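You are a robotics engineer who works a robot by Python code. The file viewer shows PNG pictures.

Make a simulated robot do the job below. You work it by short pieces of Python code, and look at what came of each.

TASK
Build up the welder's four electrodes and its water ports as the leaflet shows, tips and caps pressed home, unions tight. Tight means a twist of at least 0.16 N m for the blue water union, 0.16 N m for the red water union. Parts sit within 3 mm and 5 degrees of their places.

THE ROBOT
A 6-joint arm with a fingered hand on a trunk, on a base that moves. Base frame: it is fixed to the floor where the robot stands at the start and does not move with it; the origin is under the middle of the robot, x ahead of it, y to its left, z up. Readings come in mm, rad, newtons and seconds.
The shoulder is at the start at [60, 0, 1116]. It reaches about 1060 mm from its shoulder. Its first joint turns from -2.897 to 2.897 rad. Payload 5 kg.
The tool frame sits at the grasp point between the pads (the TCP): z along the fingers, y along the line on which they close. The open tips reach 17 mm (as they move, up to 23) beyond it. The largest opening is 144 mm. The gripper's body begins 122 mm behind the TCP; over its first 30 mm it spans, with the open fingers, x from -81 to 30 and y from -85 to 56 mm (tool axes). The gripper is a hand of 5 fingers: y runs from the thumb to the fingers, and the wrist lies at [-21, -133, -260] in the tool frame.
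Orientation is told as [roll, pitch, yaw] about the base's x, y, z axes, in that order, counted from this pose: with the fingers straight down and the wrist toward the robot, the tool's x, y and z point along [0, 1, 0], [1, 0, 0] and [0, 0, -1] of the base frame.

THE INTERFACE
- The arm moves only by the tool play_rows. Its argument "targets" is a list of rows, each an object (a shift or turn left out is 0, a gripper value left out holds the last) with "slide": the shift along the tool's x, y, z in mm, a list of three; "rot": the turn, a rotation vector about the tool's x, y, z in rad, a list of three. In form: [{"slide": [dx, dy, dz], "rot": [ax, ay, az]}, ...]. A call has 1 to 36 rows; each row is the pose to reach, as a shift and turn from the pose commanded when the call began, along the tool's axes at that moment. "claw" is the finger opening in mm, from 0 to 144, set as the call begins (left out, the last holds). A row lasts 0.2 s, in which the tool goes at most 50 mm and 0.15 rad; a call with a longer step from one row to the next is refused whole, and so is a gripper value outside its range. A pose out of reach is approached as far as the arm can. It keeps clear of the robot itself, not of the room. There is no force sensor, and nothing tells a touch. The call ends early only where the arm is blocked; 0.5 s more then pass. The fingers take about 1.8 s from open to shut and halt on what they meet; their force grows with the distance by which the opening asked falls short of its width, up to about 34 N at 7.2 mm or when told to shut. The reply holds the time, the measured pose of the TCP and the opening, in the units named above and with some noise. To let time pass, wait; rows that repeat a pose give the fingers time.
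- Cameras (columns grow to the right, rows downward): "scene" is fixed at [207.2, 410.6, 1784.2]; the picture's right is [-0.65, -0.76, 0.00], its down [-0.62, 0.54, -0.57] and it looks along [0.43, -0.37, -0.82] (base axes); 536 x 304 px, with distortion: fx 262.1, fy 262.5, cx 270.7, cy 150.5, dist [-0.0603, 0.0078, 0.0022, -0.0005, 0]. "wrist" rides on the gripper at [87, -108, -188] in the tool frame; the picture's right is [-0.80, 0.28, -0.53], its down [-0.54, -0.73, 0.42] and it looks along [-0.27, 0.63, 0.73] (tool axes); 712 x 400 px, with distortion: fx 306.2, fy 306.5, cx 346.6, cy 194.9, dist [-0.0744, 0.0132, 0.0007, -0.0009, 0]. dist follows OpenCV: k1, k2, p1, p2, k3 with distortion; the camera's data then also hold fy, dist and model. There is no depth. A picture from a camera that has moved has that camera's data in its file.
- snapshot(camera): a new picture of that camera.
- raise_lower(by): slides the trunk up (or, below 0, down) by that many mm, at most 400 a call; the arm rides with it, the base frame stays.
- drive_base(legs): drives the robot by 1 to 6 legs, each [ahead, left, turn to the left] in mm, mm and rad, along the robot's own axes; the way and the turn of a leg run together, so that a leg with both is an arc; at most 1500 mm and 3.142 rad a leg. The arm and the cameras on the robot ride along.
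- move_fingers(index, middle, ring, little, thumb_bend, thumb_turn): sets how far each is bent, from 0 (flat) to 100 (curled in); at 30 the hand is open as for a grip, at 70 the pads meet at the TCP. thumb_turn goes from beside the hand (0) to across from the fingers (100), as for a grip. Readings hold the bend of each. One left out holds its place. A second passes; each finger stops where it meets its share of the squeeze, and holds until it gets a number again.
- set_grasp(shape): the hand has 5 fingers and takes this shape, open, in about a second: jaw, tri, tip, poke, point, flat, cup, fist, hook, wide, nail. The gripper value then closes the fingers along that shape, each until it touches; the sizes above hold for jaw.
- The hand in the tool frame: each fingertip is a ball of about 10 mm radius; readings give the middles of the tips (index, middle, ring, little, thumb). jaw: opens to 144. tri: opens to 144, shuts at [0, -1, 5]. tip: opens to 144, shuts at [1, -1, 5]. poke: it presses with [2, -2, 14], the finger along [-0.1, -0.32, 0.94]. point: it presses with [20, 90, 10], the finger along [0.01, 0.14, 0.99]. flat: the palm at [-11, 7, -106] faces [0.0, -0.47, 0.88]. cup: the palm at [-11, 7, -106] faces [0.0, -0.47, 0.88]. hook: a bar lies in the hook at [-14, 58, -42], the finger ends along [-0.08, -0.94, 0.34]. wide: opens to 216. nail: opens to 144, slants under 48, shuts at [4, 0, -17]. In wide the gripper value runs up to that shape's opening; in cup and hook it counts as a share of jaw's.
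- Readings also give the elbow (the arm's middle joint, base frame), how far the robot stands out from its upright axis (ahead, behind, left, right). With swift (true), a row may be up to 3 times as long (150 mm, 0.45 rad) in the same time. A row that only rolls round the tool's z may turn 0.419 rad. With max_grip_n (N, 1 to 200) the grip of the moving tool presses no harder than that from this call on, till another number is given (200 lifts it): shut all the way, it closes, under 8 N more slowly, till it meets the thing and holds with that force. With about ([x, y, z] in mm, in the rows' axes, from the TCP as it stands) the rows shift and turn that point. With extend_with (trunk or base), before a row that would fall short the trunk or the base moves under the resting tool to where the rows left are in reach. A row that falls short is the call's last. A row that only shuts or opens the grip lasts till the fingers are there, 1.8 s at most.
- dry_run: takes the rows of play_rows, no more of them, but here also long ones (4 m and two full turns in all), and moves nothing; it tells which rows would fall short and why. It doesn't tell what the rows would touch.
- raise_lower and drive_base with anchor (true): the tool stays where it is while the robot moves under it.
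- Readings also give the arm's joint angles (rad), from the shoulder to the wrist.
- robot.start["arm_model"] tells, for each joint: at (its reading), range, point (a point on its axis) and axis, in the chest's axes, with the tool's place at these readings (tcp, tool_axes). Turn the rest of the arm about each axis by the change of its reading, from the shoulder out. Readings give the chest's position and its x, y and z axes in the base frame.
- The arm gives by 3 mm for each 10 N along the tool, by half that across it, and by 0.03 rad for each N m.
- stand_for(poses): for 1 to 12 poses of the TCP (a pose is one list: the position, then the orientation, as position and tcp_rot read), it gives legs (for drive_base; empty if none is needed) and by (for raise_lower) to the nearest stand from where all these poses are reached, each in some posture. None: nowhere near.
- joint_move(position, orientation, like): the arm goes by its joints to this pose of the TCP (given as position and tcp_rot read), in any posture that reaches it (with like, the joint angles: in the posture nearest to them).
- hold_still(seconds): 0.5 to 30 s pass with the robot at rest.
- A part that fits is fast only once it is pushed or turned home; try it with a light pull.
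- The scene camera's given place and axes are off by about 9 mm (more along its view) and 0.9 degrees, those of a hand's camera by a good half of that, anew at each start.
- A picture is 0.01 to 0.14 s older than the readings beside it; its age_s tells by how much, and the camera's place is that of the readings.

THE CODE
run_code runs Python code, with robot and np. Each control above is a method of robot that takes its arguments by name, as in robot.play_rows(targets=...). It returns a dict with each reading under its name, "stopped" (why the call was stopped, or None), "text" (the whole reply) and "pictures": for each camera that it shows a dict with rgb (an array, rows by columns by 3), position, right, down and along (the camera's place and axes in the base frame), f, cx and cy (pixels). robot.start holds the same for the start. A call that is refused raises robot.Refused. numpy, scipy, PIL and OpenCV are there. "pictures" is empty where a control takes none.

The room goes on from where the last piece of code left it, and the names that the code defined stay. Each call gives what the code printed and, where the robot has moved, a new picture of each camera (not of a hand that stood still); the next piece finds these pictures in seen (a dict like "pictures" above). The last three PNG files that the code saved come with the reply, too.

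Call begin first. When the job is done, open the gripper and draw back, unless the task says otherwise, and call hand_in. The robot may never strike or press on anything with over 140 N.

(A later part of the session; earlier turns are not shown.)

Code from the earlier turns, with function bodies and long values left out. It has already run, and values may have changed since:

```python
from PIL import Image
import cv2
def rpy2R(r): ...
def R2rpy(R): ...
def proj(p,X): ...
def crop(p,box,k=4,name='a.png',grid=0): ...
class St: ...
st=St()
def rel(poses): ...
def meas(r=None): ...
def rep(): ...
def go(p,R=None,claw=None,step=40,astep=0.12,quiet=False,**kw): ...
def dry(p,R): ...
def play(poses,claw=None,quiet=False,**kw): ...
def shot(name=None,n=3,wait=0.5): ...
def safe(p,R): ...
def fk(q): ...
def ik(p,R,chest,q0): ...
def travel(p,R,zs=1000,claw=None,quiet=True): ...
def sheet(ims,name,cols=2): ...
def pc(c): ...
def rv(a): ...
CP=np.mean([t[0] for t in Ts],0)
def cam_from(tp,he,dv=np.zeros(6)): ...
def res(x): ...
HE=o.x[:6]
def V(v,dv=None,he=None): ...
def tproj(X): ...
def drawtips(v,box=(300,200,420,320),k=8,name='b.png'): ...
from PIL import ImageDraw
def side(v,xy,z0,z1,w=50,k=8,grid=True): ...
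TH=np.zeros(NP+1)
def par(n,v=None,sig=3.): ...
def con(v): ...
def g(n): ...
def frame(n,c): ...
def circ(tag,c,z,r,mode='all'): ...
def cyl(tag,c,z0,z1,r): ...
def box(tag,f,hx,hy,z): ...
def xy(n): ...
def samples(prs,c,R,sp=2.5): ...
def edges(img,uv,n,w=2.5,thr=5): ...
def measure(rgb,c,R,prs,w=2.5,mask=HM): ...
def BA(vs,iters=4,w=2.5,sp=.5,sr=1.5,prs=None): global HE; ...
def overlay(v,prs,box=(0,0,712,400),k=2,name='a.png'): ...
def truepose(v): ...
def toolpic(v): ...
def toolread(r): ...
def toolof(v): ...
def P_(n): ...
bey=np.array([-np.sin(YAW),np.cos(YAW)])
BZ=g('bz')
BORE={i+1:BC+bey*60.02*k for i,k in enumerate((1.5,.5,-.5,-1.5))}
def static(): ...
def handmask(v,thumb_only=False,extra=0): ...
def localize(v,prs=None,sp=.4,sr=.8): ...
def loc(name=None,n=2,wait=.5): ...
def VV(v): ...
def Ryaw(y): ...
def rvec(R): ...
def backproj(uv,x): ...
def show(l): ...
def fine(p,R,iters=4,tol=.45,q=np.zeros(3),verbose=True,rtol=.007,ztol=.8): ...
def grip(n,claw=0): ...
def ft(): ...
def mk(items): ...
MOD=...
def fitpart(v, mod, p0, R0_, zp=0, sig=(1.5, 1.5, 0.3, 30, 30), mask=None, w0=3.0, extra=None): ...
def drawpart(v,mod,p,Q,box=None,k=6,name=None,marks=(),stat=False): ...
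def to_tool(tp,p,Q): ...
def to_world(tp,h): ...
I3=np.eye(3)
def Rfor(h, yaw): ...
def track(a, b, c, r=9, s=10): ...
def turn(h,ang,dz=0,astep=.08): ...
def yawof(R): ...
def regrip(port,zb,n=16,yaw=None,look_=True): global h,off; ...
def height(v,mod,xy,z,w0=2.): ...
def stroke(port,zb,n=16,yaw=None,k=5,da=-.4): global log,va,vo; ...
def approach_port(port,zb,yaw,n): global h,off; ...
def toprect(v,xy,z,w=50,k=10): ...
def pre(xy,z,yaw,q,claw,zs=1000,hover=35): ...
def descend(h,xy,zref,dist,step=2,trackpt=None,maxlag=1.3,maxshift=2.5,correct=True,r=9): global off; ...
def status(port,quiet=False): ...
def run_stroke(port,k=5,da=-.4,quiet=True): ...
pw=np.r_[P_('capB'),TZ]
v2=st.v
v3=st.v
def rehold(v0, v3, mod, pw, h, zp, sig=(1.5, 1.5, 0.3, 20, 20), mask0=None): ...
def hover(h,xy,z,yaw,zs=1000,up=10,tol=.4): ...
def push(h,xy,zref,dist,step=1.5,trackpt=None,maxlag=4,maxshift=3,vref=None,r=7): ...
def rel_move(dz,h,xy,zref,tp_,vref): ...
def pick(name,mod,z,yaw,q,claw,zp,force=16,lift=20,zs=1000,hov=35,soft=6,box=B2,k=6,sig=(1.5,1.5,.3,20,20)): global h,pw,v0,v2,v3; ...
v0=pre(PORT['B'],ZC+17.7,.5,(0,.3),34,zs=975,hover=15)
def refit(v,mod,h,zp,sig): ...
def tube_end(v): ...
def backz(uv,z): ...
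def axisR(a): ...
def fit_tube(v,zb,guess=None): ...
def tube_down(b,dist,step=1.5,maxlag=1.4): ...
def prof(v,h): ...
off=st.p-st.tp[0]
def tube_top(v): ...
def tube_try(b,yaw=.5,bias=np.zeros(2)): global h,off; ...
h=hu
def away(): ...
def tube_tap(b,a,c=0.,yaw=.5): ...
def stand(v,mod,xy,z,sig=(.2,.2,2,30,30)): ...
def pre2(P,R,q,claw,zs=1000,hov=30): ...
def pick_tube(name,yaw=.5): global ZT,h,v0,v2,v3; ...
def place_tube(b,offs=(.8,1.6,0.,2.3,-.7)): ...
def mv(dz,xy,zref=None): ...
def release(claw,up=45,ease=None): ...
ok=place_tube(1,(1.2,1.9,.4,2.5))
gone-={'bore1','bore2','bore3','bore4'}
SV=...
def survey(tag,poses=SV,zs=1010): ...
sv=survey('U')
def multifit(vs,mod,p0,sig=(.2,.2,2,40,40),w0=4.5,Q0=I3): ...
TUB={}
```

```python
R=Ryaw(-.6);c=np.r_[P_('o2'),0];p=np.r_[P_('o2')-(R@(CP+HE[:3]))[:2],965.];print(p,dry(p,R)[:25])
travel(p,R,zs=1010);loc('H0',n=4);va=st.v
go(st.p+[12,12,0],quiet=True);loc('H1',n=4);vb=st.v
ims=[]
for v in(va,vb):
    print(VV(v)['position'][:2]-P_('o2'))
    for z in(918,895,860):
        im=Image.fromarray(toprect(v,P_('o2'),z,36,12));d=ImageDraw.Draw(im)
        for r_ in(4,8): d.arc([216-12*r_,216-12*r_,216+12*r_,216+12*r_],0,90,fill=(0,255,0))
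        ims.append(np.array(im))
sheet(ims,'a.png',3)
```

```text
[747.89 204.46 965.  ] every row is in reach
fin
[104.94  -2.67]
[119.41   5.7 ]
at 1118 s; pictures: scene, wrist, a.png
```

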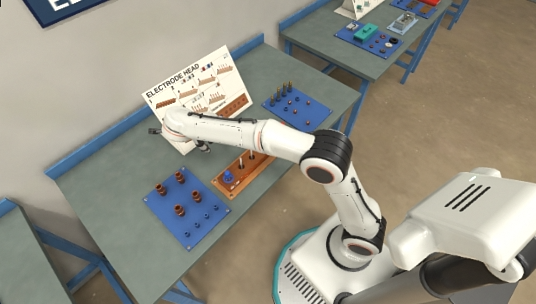

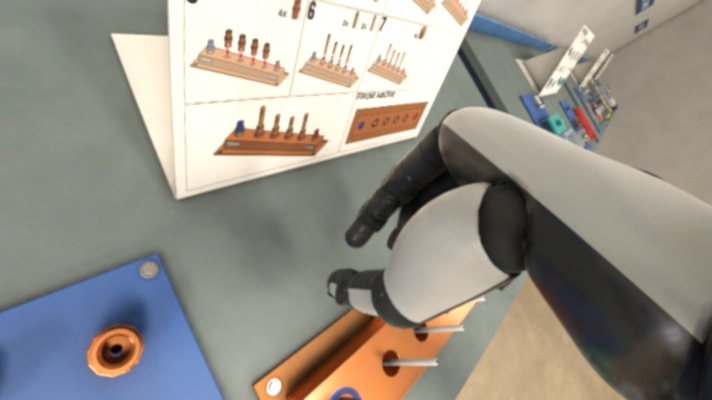

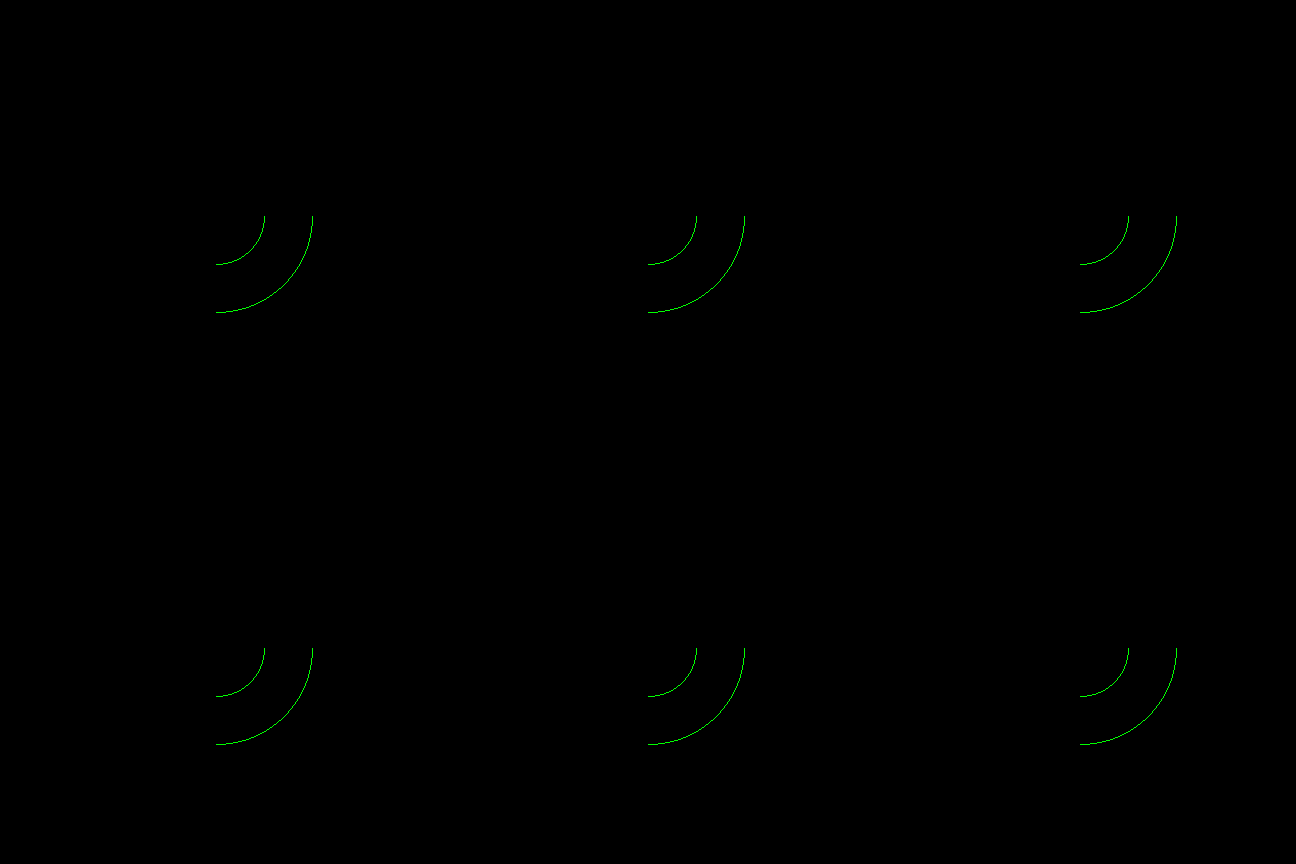

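```python
print(st.p,R2rpy(st.R));print(st.last['text']);print(va['reading']['position'],va['cmd'][0],va['tp'][0],va['fit'])
for v in sv: print(v['cmd'][0],v['reading']['position'],v['reading']['joint angles'])
```

```text
[759.89 216.46 965.  ] [ 0.   0.  -0.6]
t: 1118.0
position: [816.2, 200.2, 967.3]
tcp_rot: [-0.073, 0.039, -0.84]
width: 21.6
shape: tip
bend: [63.0, 93.0, 95.0, 96.0, 64.0, 100.0]
fingertips: [[1.1, 20.5, 6.2], [-12.8, -6.1, -67.4], [-35.0, -9.7, -77.4], [-52.1, -10.7, -88.2], [0.4, -21.4, 5.0]]
joint angles: [-0.464, 0.405, 0.0, 1.426, -1.07, 1.499, 1.025]
elbow: [366.9, 106.9, 1298.9]
trunk travel left (down, up): [-402.0, 188.0]
robot x, y, heading: [155.8, 29.2, -0.004]
stands out: [734.0, 319.0, 345.0, 319.0]
chest position: [152.0, 31.3, 992.9]
chest axes: [[1.0, -0.0033, -0.0012], [0.0033, 1.0, -0.0011], [0.0012, 0.0011, 1.0]]
[801.0, 191.7, 968.9] [747.89 204.46 965.  ] [802.37 191.81 968.91] (182, 0.29, array([0.13, 0.13, 0.22]))
[ 700.   10. 1005.] [700.7, 11.8, 1000.0] [0.307, -0.002, 0.0, 1.873, 0.309, 1.306, -1.829]
[ 700.  -70. 1005.] [700.7, -69.0, 1003.3] [0.471, 0.086, 0.0, 1.772, 0.262, 1.449, -2.009]
[ 670.    0. 1000.] [670.2, -0.9, 997.5] [0.154, -0.323, 0.0, 2.192, -0.035, 0.742, -0.442]
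[ 630.   20. 1000.] [628.9, 20.5, 996.9] [-0.168, -0.405, 0.0, 2.257, -0.852, 1.031, 0.771]
[640. -60. 985.] [635.6, -39.1, 1006.9] [0.508, -0.454, 0.0, 2.365, 0.663, 0.826, -1.29]
at 1118 s; pictures: none, as the robot has not moved
```

```python
st.p,st.R=st.tp[0]+[0,0,1.5],st.tp[1]
print(dry([640,-60,985],rpy2R([.15,-.3,.3])))
class Off(Exception): pass
def play(poses,claw=None,quiet=False,**kw):
    r=None
    for i in range(0,len(poses),36):
        ch=poses[i:i+36]; rows=rel(ch); k=dict(kw)
        if claw is not None and i==0: k['claw']=float(claw)
        r=robot.play_rows(targets=rows,**k); st.last=r
        st.p,st.R=np.array(ch[-1][0],float),ch[-1][1]
        p,R=meas(r);d=p-st.p
        if r['stopped'] or 'short' in r['text'] or np.linalg.norm(d[:2])>8 or abs(d[2])>14 or np.linalg.norm(rvec(R@st.R.T))>.04:
            print('OFF',r['stopped'],d,r['text']); st.p,st.R=p,R; raise Off()
    if not quiet: rep()
    return r
go(st.p+[0,0,10]);
print(VV(vb)['position'][:2]-P_('o4'))
ims=[]
for v in(va,vb):
    for z in(918,893,860):
        im=Image.fromarray(toprect(v,P_('o4'),z,36,12));d=ImageDraw.Draw(im)
        for r_ in(4,8): d.arc([216-12*r_,216-12*r_,216+12*r_,216+12*r_],0,90,fill=(0,255,0))
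        ims.append(np.array(im))
sheet(ims,'a.png',3)
```

```text
every row is in reach
fingertips at the last pose, as now bent (base frame): [[660.0, -51.0, 984.0], [623.0, -88.0, 1043.0], [624.0, -113.0, 1049.0], [627.0, -130.0, 1056.0], [621.0, -64.0, 973.0]]
t 1118.6 pos [817.4 199.7 977.1] err [ 0.37 -0.38 -1.76] rot err(mrad) [ 0.39 -0.35  0.66] w 21.6
[ 6.83 -1.36]
at 1119 s; pictures: scene, wrist, a.png
```

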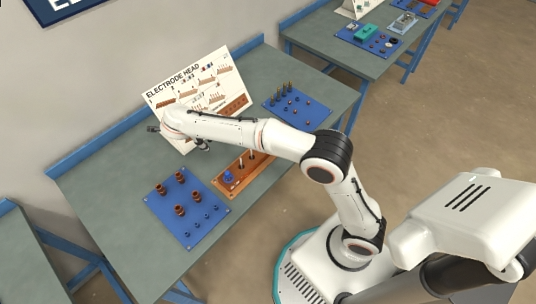

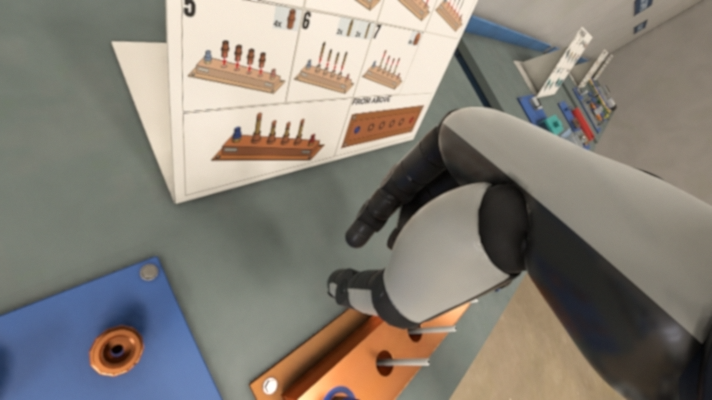

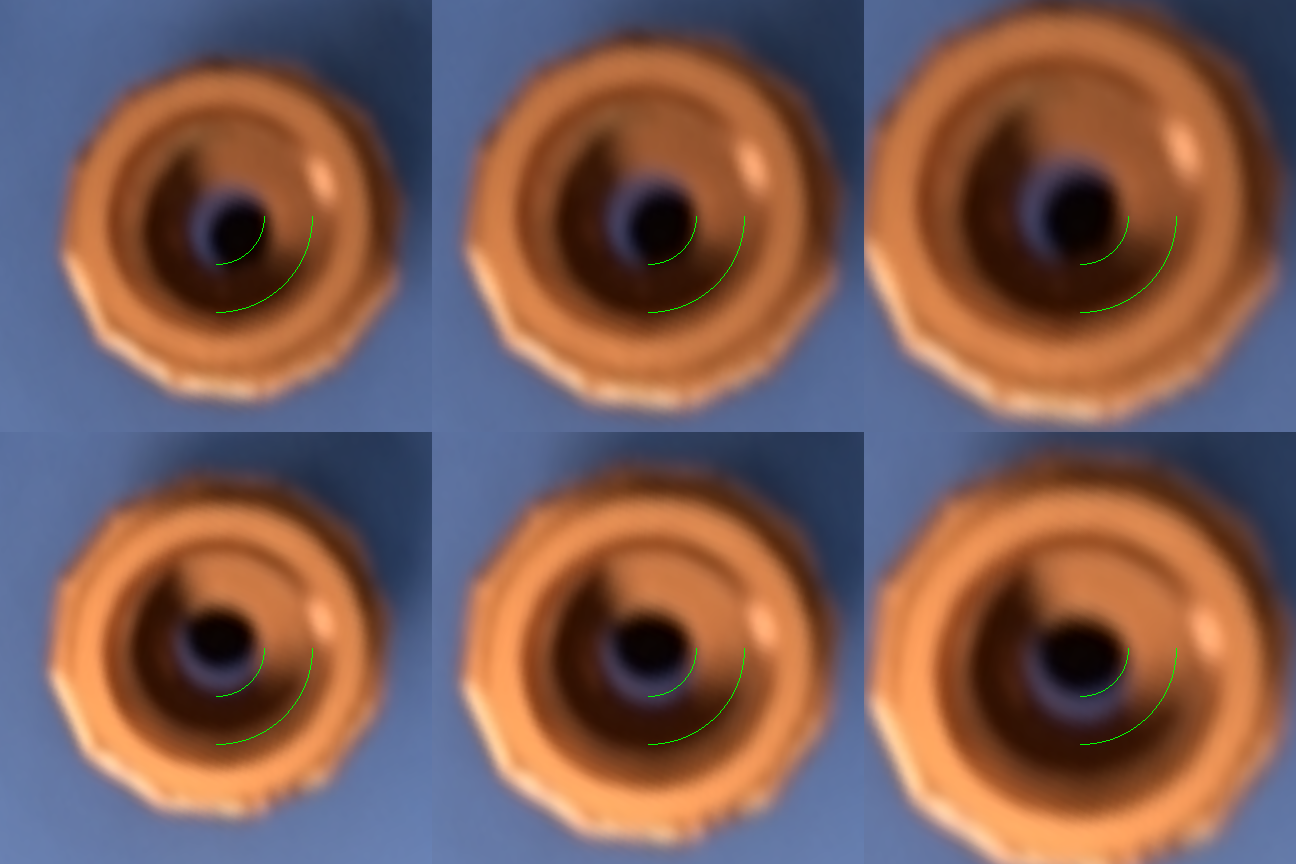

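```python
go([st.p[0],st.p[1],1010],quiet=True);robot.set_grasp(shape='tri');go(st.p,claw=42,quiet=True)
MOD['hold']=mk([('y',2,14,11.93),('y',44,57,11.93),('c',0.3,11.8,'near'),('c',58.7,11.9,'far'),('y',26,33,15.15),('c',24.5,15.0,'near')])
BH=(295,215,395,305);SIGH=(1.,1.,.3,25,25)
hh=pick('o2','hold',912,.5,(0,.8),42,48,force=20,lift=20,zs=1010,hov=30,box=BH,k=5,sig=SIGH)
print(v0['pfit'],v3['pfit'])
```

```text
pre e [-0.22 -0.01 -0.33] (217, 0.17, array([0.16, 0.09, 0.17])) w 42.3 idx [11.8, 31.3, 5.6] mid [-12.4, 31.2, 5.2] th [0.7, -33.7, 4.2]
w 13.1 idx [13.3, 16.0, 6.2] mid [-12.1, 16.0, 4.9] th [0.3, -18.6, 4.1]
w 13.1 idx [13.3, 16.0, 6.2] mid [-11.1, 16.0, 6.5] th [0.3, -18.6, 4.1]
rehold [-0.24  0.46 53.58] -> [-0.35  0.16 53.58] tilt [   8.64   -0.33 -999.96] (38, 0.19)
(34, 0.24, array([-0.01,  0.17, -0.02, -8.5 ,  5.36])) (38, 0.19, array([ -0.37,   0.26,  -0.03, -15.2 ,   2.58]))
at 1135 s; pictures: scene, wrist, a.png
```

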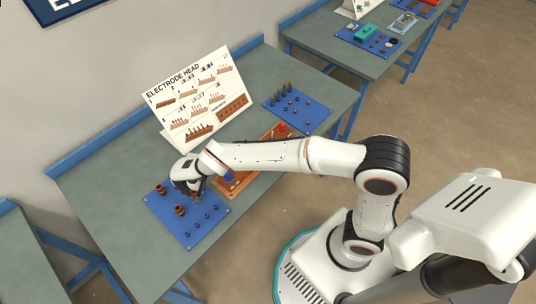

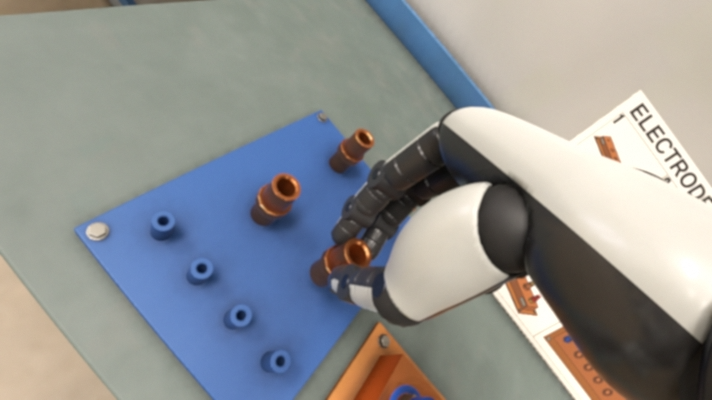

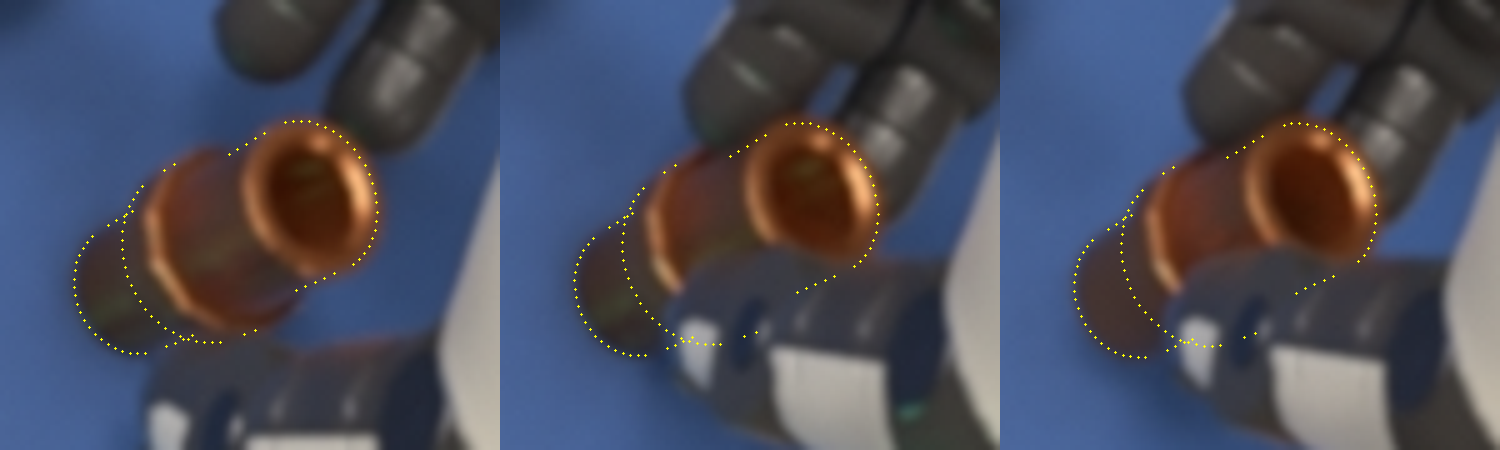

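```python
MOD['holdB']=mk([('y',2,14,11.93),('c',0.3,11.8,'near')])
def track2(a,b,c,r,s=6,mask=None):
    x,y=int(round(c[0])),int(round(c[1]));k=6
    up=lambda m:cv2.resize(m,None,fx=k,fy=k,interpolation=cv2.INTER_CUBIC).astype('f4')
    T=up(a['rgb'][y-r:y+r+1,x-r:x+r+1]);S=up(b['rgb'][y-r-s:y+r+s+1,x-r-s:x+r+s+1])
    gy,gx=np.mgrid[y-r:y+r+1,x-r:x+r+1];M=(np.hypot(gx-c[0],gy-c[1])<=r)&(handmask(b,True)[gy,gx]==0);M=cv2.resize(M.astype('f4'),None,fx=k,fy=k,interpolation=cv2.INTER_NEAREST)
    m=cv2.matchTemplate(S,T,cv2.TM_CCOEFF_NORMED,mask=np.dstack([M]*3));j=np.unravel_index(np.nanargmax(m),m.shape);return np.array([j[1]/k-s,j[0]/k-s]),round(float(np.nanmax(m)),2)
def two_end(v0,v,pw,hz,Lz,modB,rtop,hguess=None):
    t0=to_tool(v0['tp'],pw,I3);top0=t0[0]+t0[1][:,2]*Lz;dz=hz-t0[0][2]
    sh,sc_=track2(v0,v,tproj(top0),rtop);top=backz(tproj(top0)+sh,top0[2]+dz)
    M=handmask(v,True);sg=(2,2,.01,.1,.1)
    pa,_=fitpart(v0,modB,pw,I3,0,sg,mask=M,w0=2.);b0=to_tool(v0['tp'],pa,I3)[0]
    hg=hguess or (t0[0]+[0,0,dz],t0[1]);pb,_=fitpart(v,modB,*to_world(v['tp'],hg),0,sg,mask=M,w0=2.5);b1=to_tool(v['tp'],pb,I3)[0]
    b=t0[0]+b1-b0;b[2]=hz;hn=(b,axisR(top-b));print('top shift',sh,sc_,'top',top,'bias',(b0-t0[0])[:2],'bottom',b,'tilt',hn[1][:2,2]*1000,v['pfit'][:2]);return hn
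HZ=h[0][2]
for v in(v2,v3): hh=two_end(v0,v,pw,HZ,59,'holdB',17)
h=hh
go([st.p[0],st.p[1],1018],step=15,quiet=True)
vh=hover(h,TUB[3][:2],951,.5,zs=1018,up=5)
h=two_end(v0,vh,pw,HZ,59,'holdB',17,h)
drawpart(vh,'hold',*to_world(vh['tp'],h),(270,215,390,325),8,'a.png',marks=[TUB[3]]);
```

```text
top shift [0.33 0.  ] 0.9 top [-0.2   0.79 -5.42] bias [ 0.04 -0.27] bottom [-0.26  0.7  53.58] tilt [0.93 1.54] (14, 0.13)
top shift [ 0.17 -0.33] 0.89 top [ 0.02  0.97 -5.42] bias [ 0.04 -0.27] bottom [-0.41  0.11 53.58] tilt [ 7.18 14.44] (15, 0.1)
hover e [ 0.29 -0.12 -0.48] (624, 0.13, array([0.11, 0.12, 0.15]))
top shift [0.5  0.33] 0.89 top [-0.42  0.62 -5.42] bias [ 0.04 -0.27] bottom [-0.23  0.13 53.58] tilt [-3.21  8.25] (15, 0.14)
at 1144 s; pictures: scene, wrist, a.png
```

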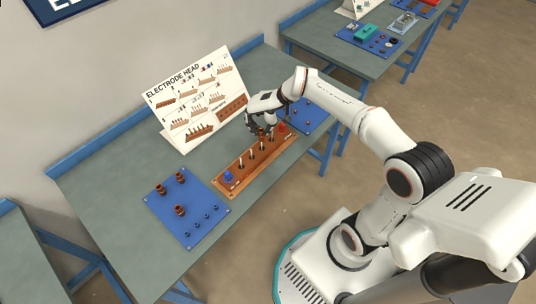

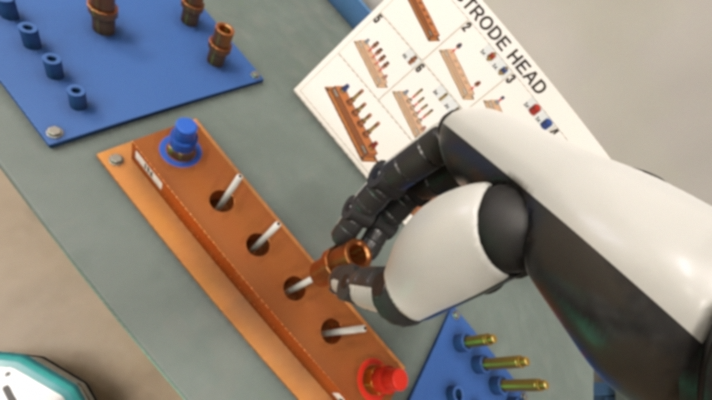

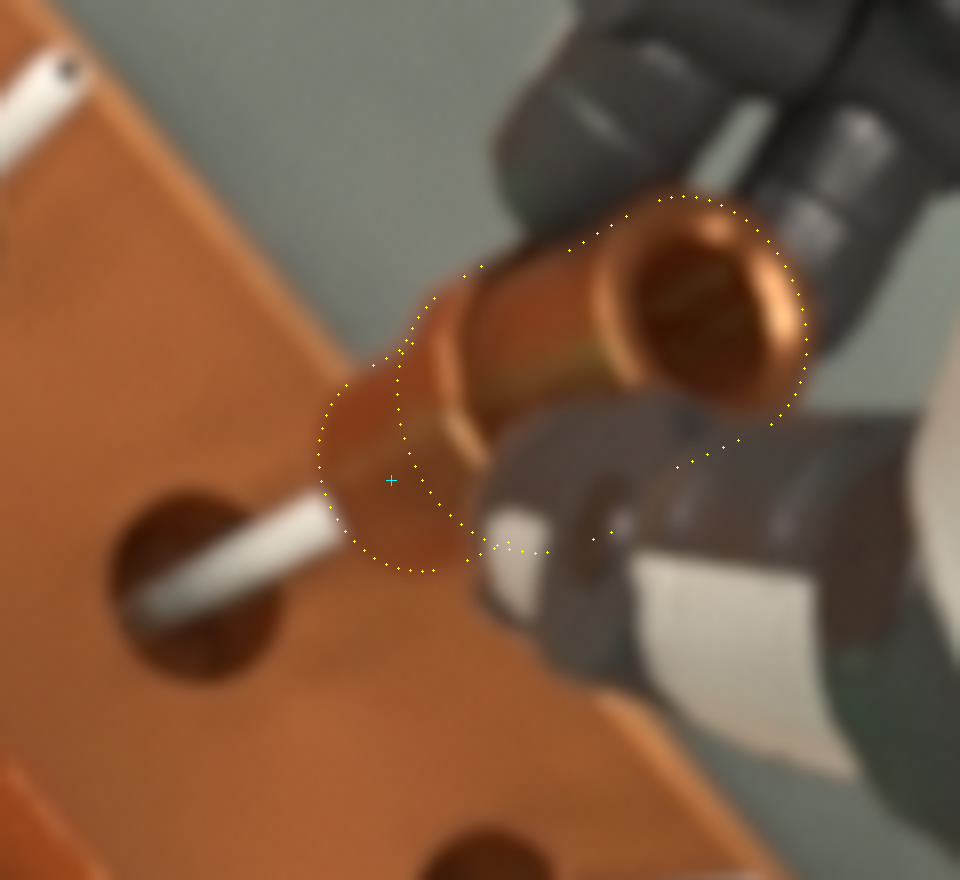

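```python
def guided(xyf,zend,step,tpt,r=12,maxlag=1.9,maxshift=1.8,corr=True,vref=None,zref=None):
    vref=vref or st.v;log=[st.v];zref=BZ if zref is None else zref
    while True:
        b=to_world(st.tp,h)[0];lag=st.tp[0]-(st.p-off);zc=b[2]-lag[2]
        if zc<=zend+.3: return log,True
        s_=min(step,zc-zend);e=xyf(b[2]-s_)-b[:2];d=e*np.clip(1-.3/(abs(e)+1e-6),0,1)*.9 if corr else e*0
        go(st.p+[d[0],d[1],-s_],quiet=True,step=3);loc();log.append(st.v);b=to_world(st.tp,h)[0];lag=st.tp[0]-(st.p-off);sh=track2(vref,st.v,tpt,r,5)
        print(' z %.1f'%(b[2]-zref),'e',b[:2]-xyf(b[2]),'lag %.2f'%lag[2],'shift',sh)
        if lag[2]>maxlag or np.linalg.norm(sh[0])>maxshift: return log,False
def tubeline(b,z0=940,z1=905): return lambda z:BORE[b]+(TUB[b][:2]-BORE[b])*np.clip((z-z1)/(z0-z1),0,1)
def toppx(h,Lz): return tproj(h[0]+h[1][:,2]*Lz)
off=st.p-st.tp[0];tpt=toppx(h,59)
log,ok=guided(tubeline(3),939,2,tpt,16,vref=vh)
if ok: log,ok=guided(tubeline(3),895,8,tpt,16,vref=vh)
print(ok);sheet([np.array(crop(v,(280,215,390,315),6,None,10)) for v in(log[0],log[-1])],'a.png')
```

```text
z 58.9 e [-0.39 -0.1 ] lag -0.17 shift (array([0., 0.]), 1.0)
 z 56.4 e [-0.8   0.04] lag -0.72 shift (array([0., 0.]), 1.0)
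 z 54.0 e [-0.08  0.34] lag -1.13 shift (array([0., 0.]), 1.0)
 z 52.6 e [ 0.04 -0.2 ] lag -0.47 shift (array([0., 0.]), 1.0)
 z 50.4 e [-0.74 -0.06] lag -0.73 shift (array([0., 0.]), 1.0)
 z 48.4 e [-0.17 -0.42] lag -0.70 shift (array([0., 0.]), 1.0)
 z 47.6 e [-0.21  0.08] lag -0.98 shift (array([0., 0.]), 1.0)
 z 39.9 e [-0.31  0.04] lag -0.72 shift (array([-0.33,  0.67]), 0.98)
 z 31.6 e [-0.76 -0.06] lag -1.02 shift (array([-0.67,  0.67]), 0.99)
 z 24.3 e [0.24 0.31] lag -0.31 shift (array([-0.83,  0.67]), 0.99)
 z 16.4 e [0.44 0.55] lag -0.18 shift (array([-0.67,  0.83]), 0.98)
 z 8.2 e [-0.01  0.47] lag -0.41 shift (array([-0.67,  0.83]), 0.95)
 z 4.4 e [ 0.04 -0.21] lag -0.21 shift (array([-1.17,  0.83]), 0.8)
True
at 1161 s; pictures: scene, wrist, a.png
```

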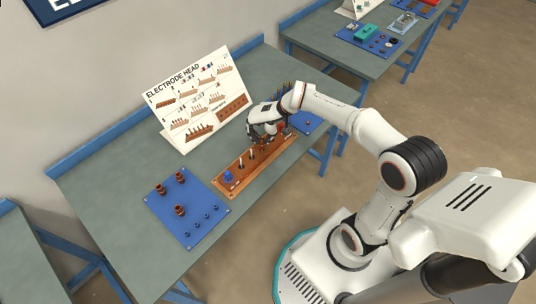

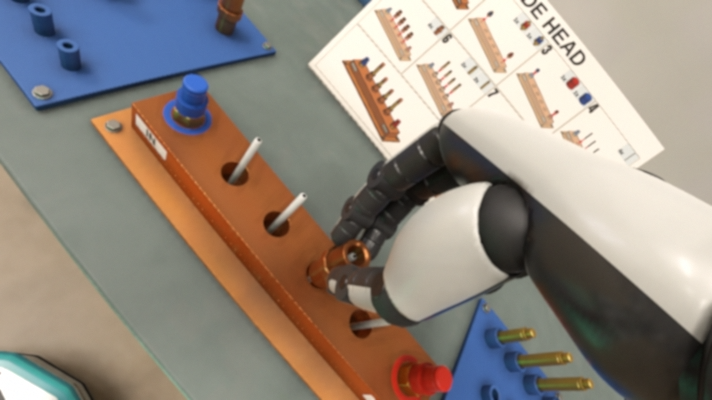

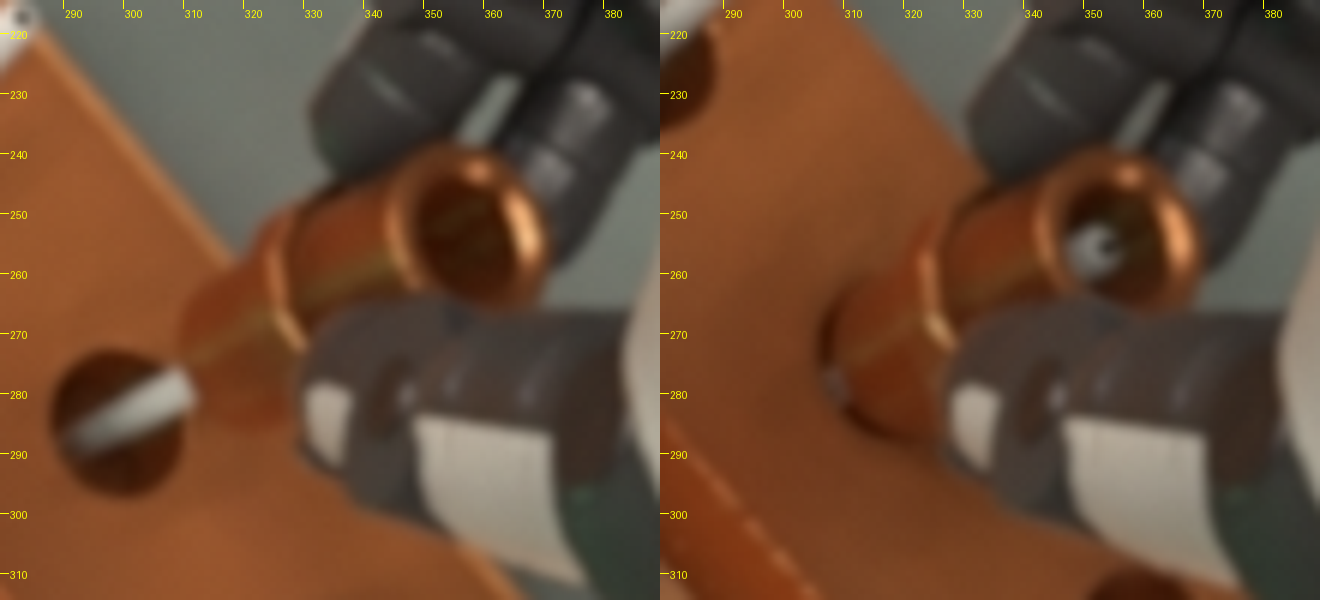

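```python
def update_h(va,vb,h,Lz,zf,pf,rf=8,rt=15):
    # shift of a lower feature (pixel pf, at height zf on the part) and of the top, from view va to vb
    top=h[0]+h[1][:,2]*Lz;s1,c1=track2(va,vb,tproj(top),rt,5);s2,c2=track2(va,vb,pf,rf,5);mid=h[0]+h[1][:,2]*zf
    d1=backz(tproj(top)+s1,top[2])-top;d2=backz(tproj(mid)+s2,mid[2])-mid;db=d2+(d2-d1)*zf/(Lz-zf)*.6
    print('top',s1,c1,'low',s2,c2,'bottom moved',db[:2]);return (h[0]+db,axisR(top+d1-h[0]-db))
h=update_h(vh,log[-3],h,59,34,(326,262))
vr=st.v;log,ok=guided(tubeline(3),BZ-6,1.5,tpt,16,vref=vr,maxshift=3)
print(ok);sheet([np.array(crop(v,(280,215,390,315),6,None,10)) for v in(log[0],log[-1])],'a.png')
```

```text
top [-0.67  0.83] 0.99 low [-0.67  1.  ] 0.96 bottom moved [ 0.23 -1.25]
 z 2.6 e [-0.25  0.13] lag -0.45 shift (array([0.33, 0.  ]), 0.98)
 z 1.6 e [-1.13  0.26] lag -0.00 shift (array([0.33, 0.  ]), 0.94)
 z -0.5 e [0.11 0.62] lag -0.64 shift (array([0.5 , 0.17]), 0.89)
 z -1.8 e [0.09 0.07] lag -0.44 shift (array([ 0.33, -0.17]), 0.87)
 z -4.2 e [0.33 0.17] lag -1.26 shift (array([ 0.83, -0.17]), 0.77)
 z -4.6 e [ 0.04 -0.14] lag -0.22 shift (array([ 0.67, -0.33]), 0.73)
 z -6.0 e [ 0.53 -0.05] lag -0.12 shift (array([ 0.67, -0.33]), 0.69)
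True
at 1168 s; pictures: scene, wrist, a.png
```

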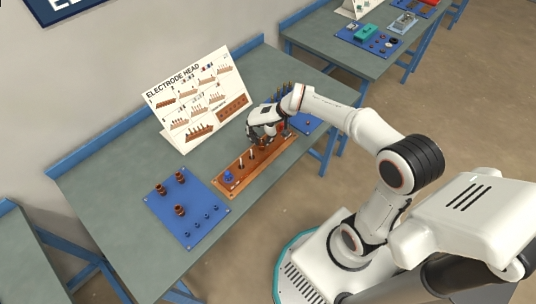

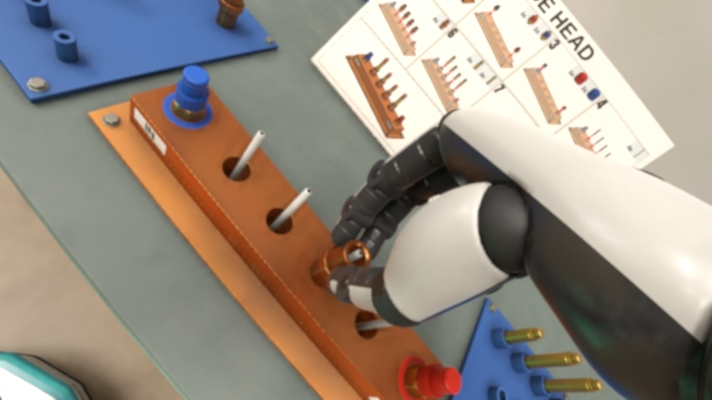

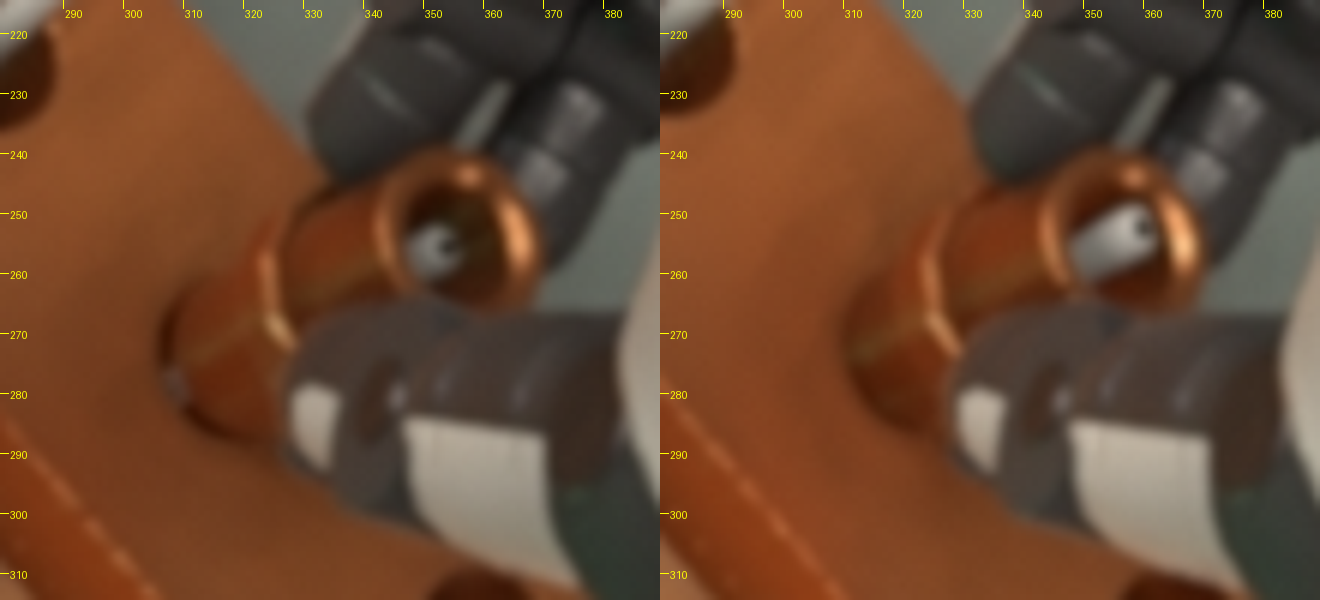

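```python
log,ok=guided(tubeline(3),BZ-31,3,(327,262),7,vref=st.v,maxshift=3,maxlag=3.5)
lag=st.tp[0]-(st.p-off);lag=mv(lag[2],BORE[3]);lag=mv(1.5,BORE[3]);lag=mv(1.2,BORE[3]);lag=mv(-5,BORE[3])
v=release(42,up=50);stand(v,'hold',BORE[3],BZ-25,(.2,.2,2,10,10));gone.add('bore3')
drawpart(v,'hold',np.r_[BORE[3],BZ-25],I3,(290,215,390,315),8,'a.png');
```

```text
z -9.3 e [0.36 0.26] lag -0.39 shift (array([0.17, 0.17]), 0.99)
 z -12.6 e [ 0.38 -0.6 ] lag -0.67 shift (array([ 0.  , -0.33]), 1.0)
 z -15.8 e [ 0.4  -0.42] lag -0.89 shift (array([ 0.  , -0.33]), 0.99)
 z -19.0 e [-0.01 -0.32] lag -1.09 shift (array([0.17, 0.17]), 0.98)
 z -21.9 e [0.19 0.52] lag -0.98 shift (array([0.33, 0.33]), 0.97)
 z -23.5 e [ 0.31 -0.35] lag 0.37 shift (array([0.33, 0.17]), 0.97)
 z -24.3 e [0.36 0.29] lag 2.57 shift (array([0.67, 0.  ]), 0.97)
 z -24.7 e [0.35 0.42] lag 5.22 shift (array([1.17, 0.  ]), 0.97)
 mv 5.2 bottom [  0.19   0.42 -24.01] lag [-0.59  0.4   0.68]
 mv 1.5 bottom [  0.22   0.13 -23.91] lag [-0.57  0.08 -0.72]
 mv 1.2 bottom [  0.14   0.58 -22.05] lag [-0.65  0.54 -0.06]
 mv -5 bottom [ -0.21  -0.01 -24.33] lag [-1.16 -0.02  2.66]
hold z -22.87 xy [0.02 0.03] tilt [2.15 2.23] (21, 0.76)
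at 1186 s; pictures: scene, wrist, a.png
```

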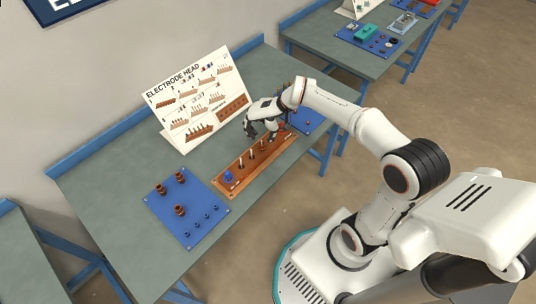

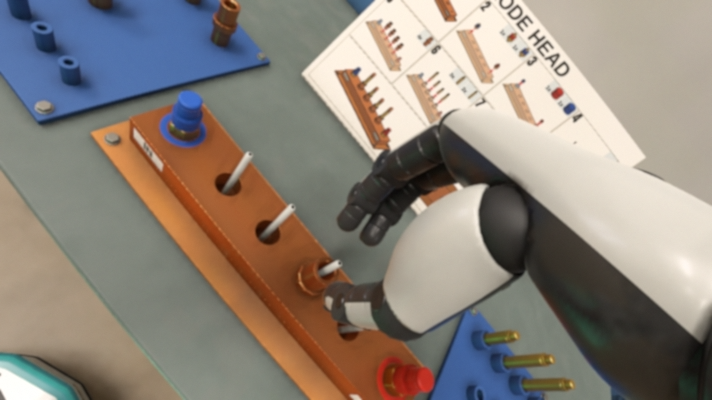

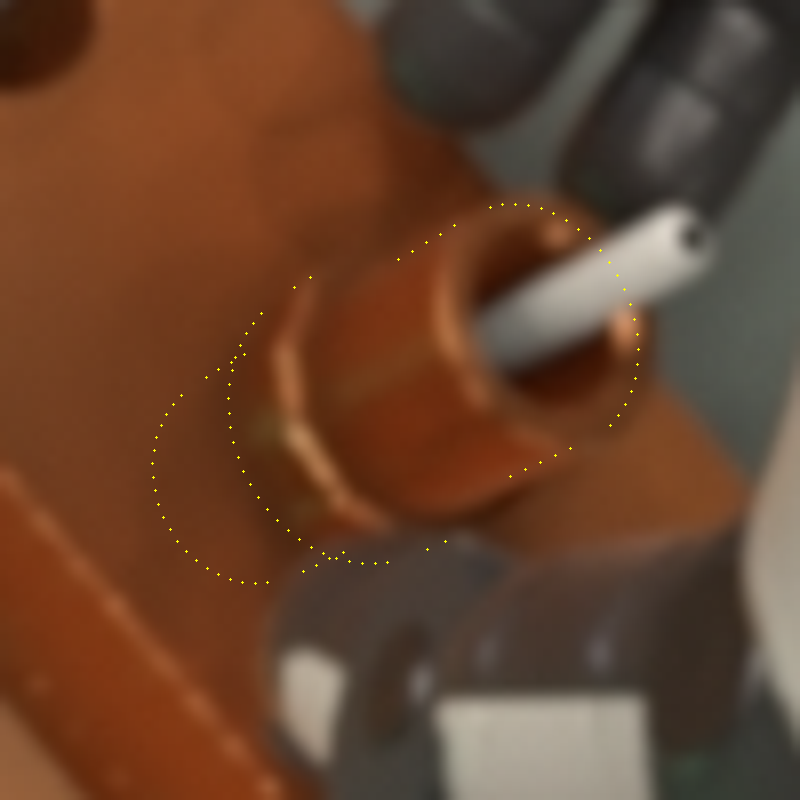

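```python
def check_tube(v,b):
    u=proj(VV(v),TUB[b]);im=v['rgb'].astype('f4').mean(2);c=cv2.GaussianBlur(im,(0,0),.8)-cv2.GaussianBlur(im,(0,0),2.2);x0,y0=int(round(u[0]))-2,int(round(u[1]))-2
    w=c[y0:y0+5,x0:x0+5];j=np.unravel_index(w.argmin(),w.shape);print('tube',b,'dot offset px',np.array([j[1]+x0,j[0]+y0])-u)
    return np.array(overlay(VV(v),[('c','p',con(TUB[b][0]),con(TUB[b][1]),con(TUB[b][2]),con(3.05),'all')],(int(u[0])-20,int(u[1])-20,int(u[0])+20,int(u[1])+20),10,None))
def do_holder(name,b,yaw=.5,pyaw=.5):
    global h,HZ,vh,off,tpt,log
    pick(name,'hold',912,pyaw,(0,.6),42,48,force=20,lift=20,zs=1010,hov=30,box=BH,k=5,sig=SIGH);HZ=h[0][2]
    h=two_end(v0,v3,pw,HZ,59,'holdB',17)
    go([st.p[0],st.p[1],1018],step=15,quiet=True);R=Rfor(h,yaw)
    travel(np.r_[TUB[b][:2]-bey*35,964]-R@h[0],R,zs=1018);loc();Image.fromarray(check_tube(st.v,b)).save('b.png')
    vh=hover(h,TUB[b][:2],951,yaw,zs=1010,up=5);h=two_end(v0,vh,pw,HZ,59,'holdB',17,h)
    drawpart(vh,'hold',*to_world(vh['tp'],h),(270,215,390,325),6,'c.png',marks=[TUB[b]])
def holder_down(b):
    global h,off,tpt,log
    off=st.p-st.tp[0];tpt=toppx(h,59)
    log,ok=guided(tubeline(b),939,2,tpt,16,vref=vh)
    if ok: log,ok=guided(tubeline(b),899,8,tpt,16,vref=vh,maxshift=2.5)
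    if ok: h=update_h(vh,st.v,h,59,34,(326,262));log,ok=guided(tubeline(b),BZ+3,3,(326,262),7,maxshift=2.5)
    if ok: log,ok=guided(tubeline(b),BZ-5,1.6,(326,262),7,maxshift=2.5)
    if ok: log,_=guided(tubeline(b),BZ-30,3.2,(326,262),7,maxshift=3,maxlag=2.5)
    z=to_world(st.tp,h)[0][2]-BZ;print('end z',z);crop(st.v,(280,215,390,315),7,'a.png');return z<-23
do_holder('o1',2)
```

```text
pre e [-0.1  -0.04 -0.53] (101, 0.09, array([0.24, 0.1 , 0.24])) w 41.1 idx [12.6, 30.9, 5.9] mid [-11.5, 32.0, 6.0] th [0.1, -33.1, 3.7]
w 13.6 idx [12.9, 15.6, 5.9] mid [-13.4, 16.7, 5.1] th [0.2, -18.5, 4.3]
w 13.6 idx [12.9, 15.6, 5.9] mid [-13.4, 16.7, 5.1] th [0.2, -18.5, 4.3]
rehold [-0.26  1.01 53.49] -> [ 0.33  1.94 53.49] tilt [  -8.53  -13.9  -999.87] (36, 0.25)
top shift [ 0.83 -1.5 ] 0.88 top [-0.17  1.87 -5.51] bias [-0.14 -0.49] bottom [ 0.29  1.93 53.49] tilt [-7.71 -1.03] (14, 0.08)
tube 2 dot offset px [ 1.59 -0.72]
hover e [-0.32 -0.11  0.3 ] (516, 0.15, array([0.12, 0.12, 0.17]))
top shift [ 1.17 -0.83] 0.86 top [-0.61  1.51 -5.51] bias [-0.14 -0.49] bottom [-0.26  1.57 53.49] tilt [-5.9  -0.92] (15, 0.19)
at 1212 s; pictures: scene, wrist, a.png, b.png, c.png
```

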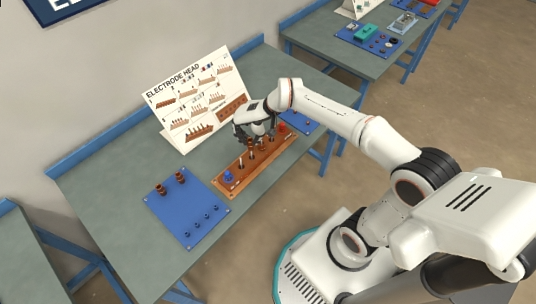

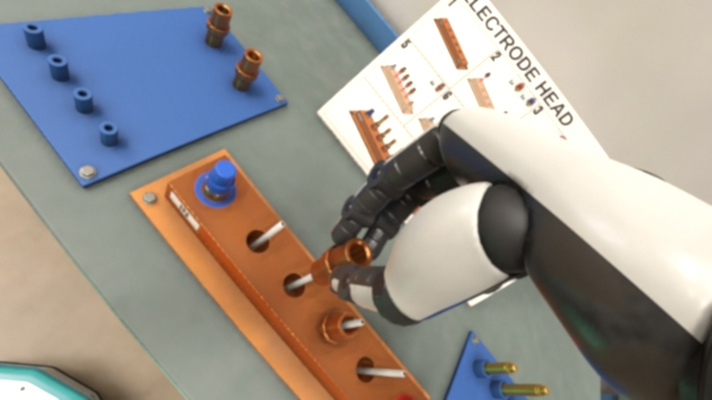

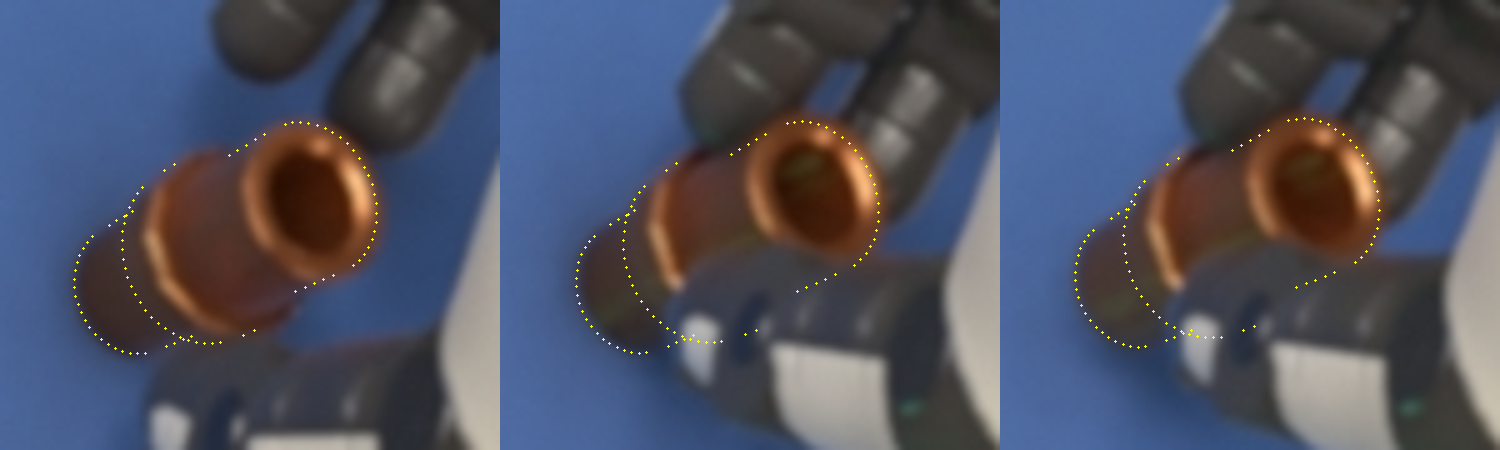

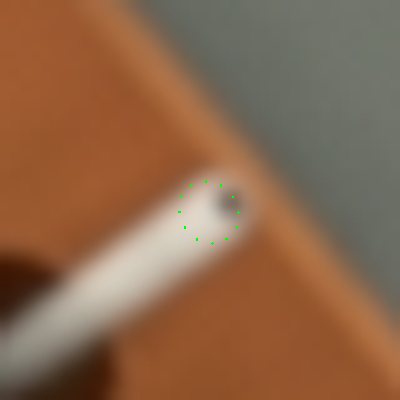

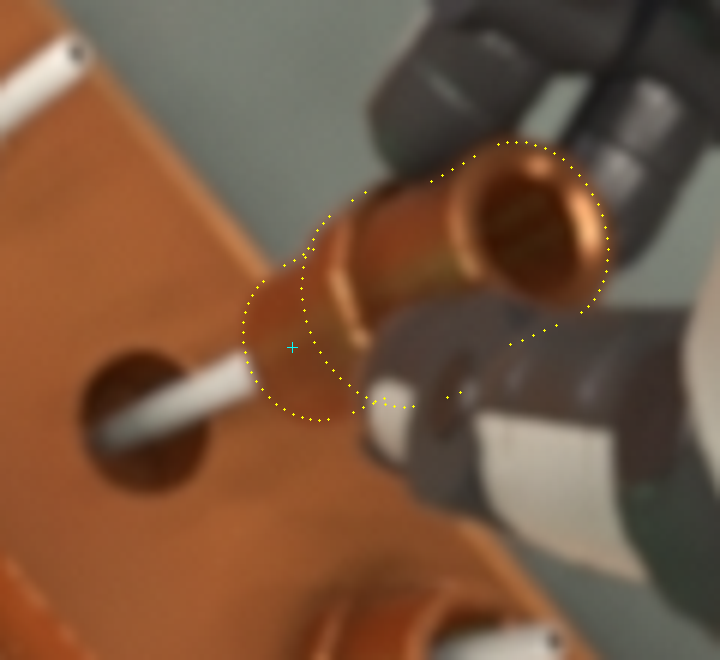

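```python
for b in TUB: TUB[b]=np.r_[BORE[b]+(TUB[b][:2]-BORE[b])*1.03,948.3]
ok=holder_down(2)
```

```text
z 58.2 e [0.06 0.16] lag -0.11 shift (array([0., 0.]), 1.0)
 z 56.9 e [ 0.07 -0.17] lag 0.60 shift (array([0., 0.]), 0.99)
 z 54.0 e [ 0.15 -0.63] lag -0.30 shift (array([-0.5 ,  0.33]), 0.97)
 z 52.9 e [ 0.74 -0.2 ] lag 0.57 shift (array([-0.33,  0.5 ]), 0.97)
 z 50.3 e [ 0.41 -0.52] lag -0.02 shift (array([-0.83,  0.17]), 0.98)
 z 48.9 e [-0.37 -0.01] lag 0.26 shift (array([-0.83,  0.17]), 0.98)
 z 41.1 e [-0.54  0.36] lag 0.49 shift (array([-0.67,  0.33]), 0.98)
 z 33.3 e [0.03 0.5 ] lag 0.67 shift (array([-0.83,  0.17]), 0.98)
 z 25.4 e [0.22 0.41] lag 0.75 shift (array([-1.17,  0.33]), 0.99)
 z 17.1 e [ 0.38 -0.84] lag 0.48 shift (array([-1.17,  0.33]), 0.98)
 z 8.9 e [-0.2  -0.23] lag 0.33 shift (array([-1.  ,  0.33]), 0.95)
top [-1.    0.33] 0.95 low [-1.    0.33] 0.97 bottom moved [ 0.77 -0.76]
 z 6.1 e [-0.18  0.61] lag 0.47 shift (array([0.5 , 0.33]), 0.99)
 z 3.3 e [0.34 0.59] lag 0.29 shift (array([0.5 , 0.33]), 0.99)
 z 1.3 e [-0.27 -0.61] lag -0.14 shift (array([-0.17,  0.  ]), 0.99)
 z 0.0 e [ 0.29 -0.12] lag 0.25 shift (array([-0.33,  0.  ]), 0.99)
 z -2.0 e [0.09 0.04] lag -0.15 shift (array([-0.33,  0.17]), 0.99)
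 z -3.3 e [ 0.05 -0.21] lag 0.15 shift (array([-0.33,  0.  ]), 0.99)
 z -4.6 e [-0.58  0.15] lag 0.43 shift (array([-0.33,  0.  ]), 0.99)
 z -8.7 e [0.13 0.07] lag -0.46 shift (array([0., 0.]), 1.0)
 z -11.4 e [ 0.11 -0.24] lag -0.04 shift (array([0., 0.]), 0.99)
 z -14.4 e [ 0.13 -0.15] lag 0.16 shift (array([0., 0.]), 0.99)
 z -17.2 e [-0.44 -0.06] lag 0.63 shift (array([0.17, 0.17]), 0.98)
 z -20.2 e [0.41 0.48] lag 0.78 shift (array([0.17, 0.17]), 0.97)
 z -23.2 e [-0.36  0.43] lag 0.99 shift (array([0.33, 0.17]), 0.96)
 z -23.8 e [-0.19  0.36] lag 3.65 shift (array([1.17, 0.33]), 0.97)
end z -23.753115258981325
at 1242 s; pictures: scene, wrist, a.png
```

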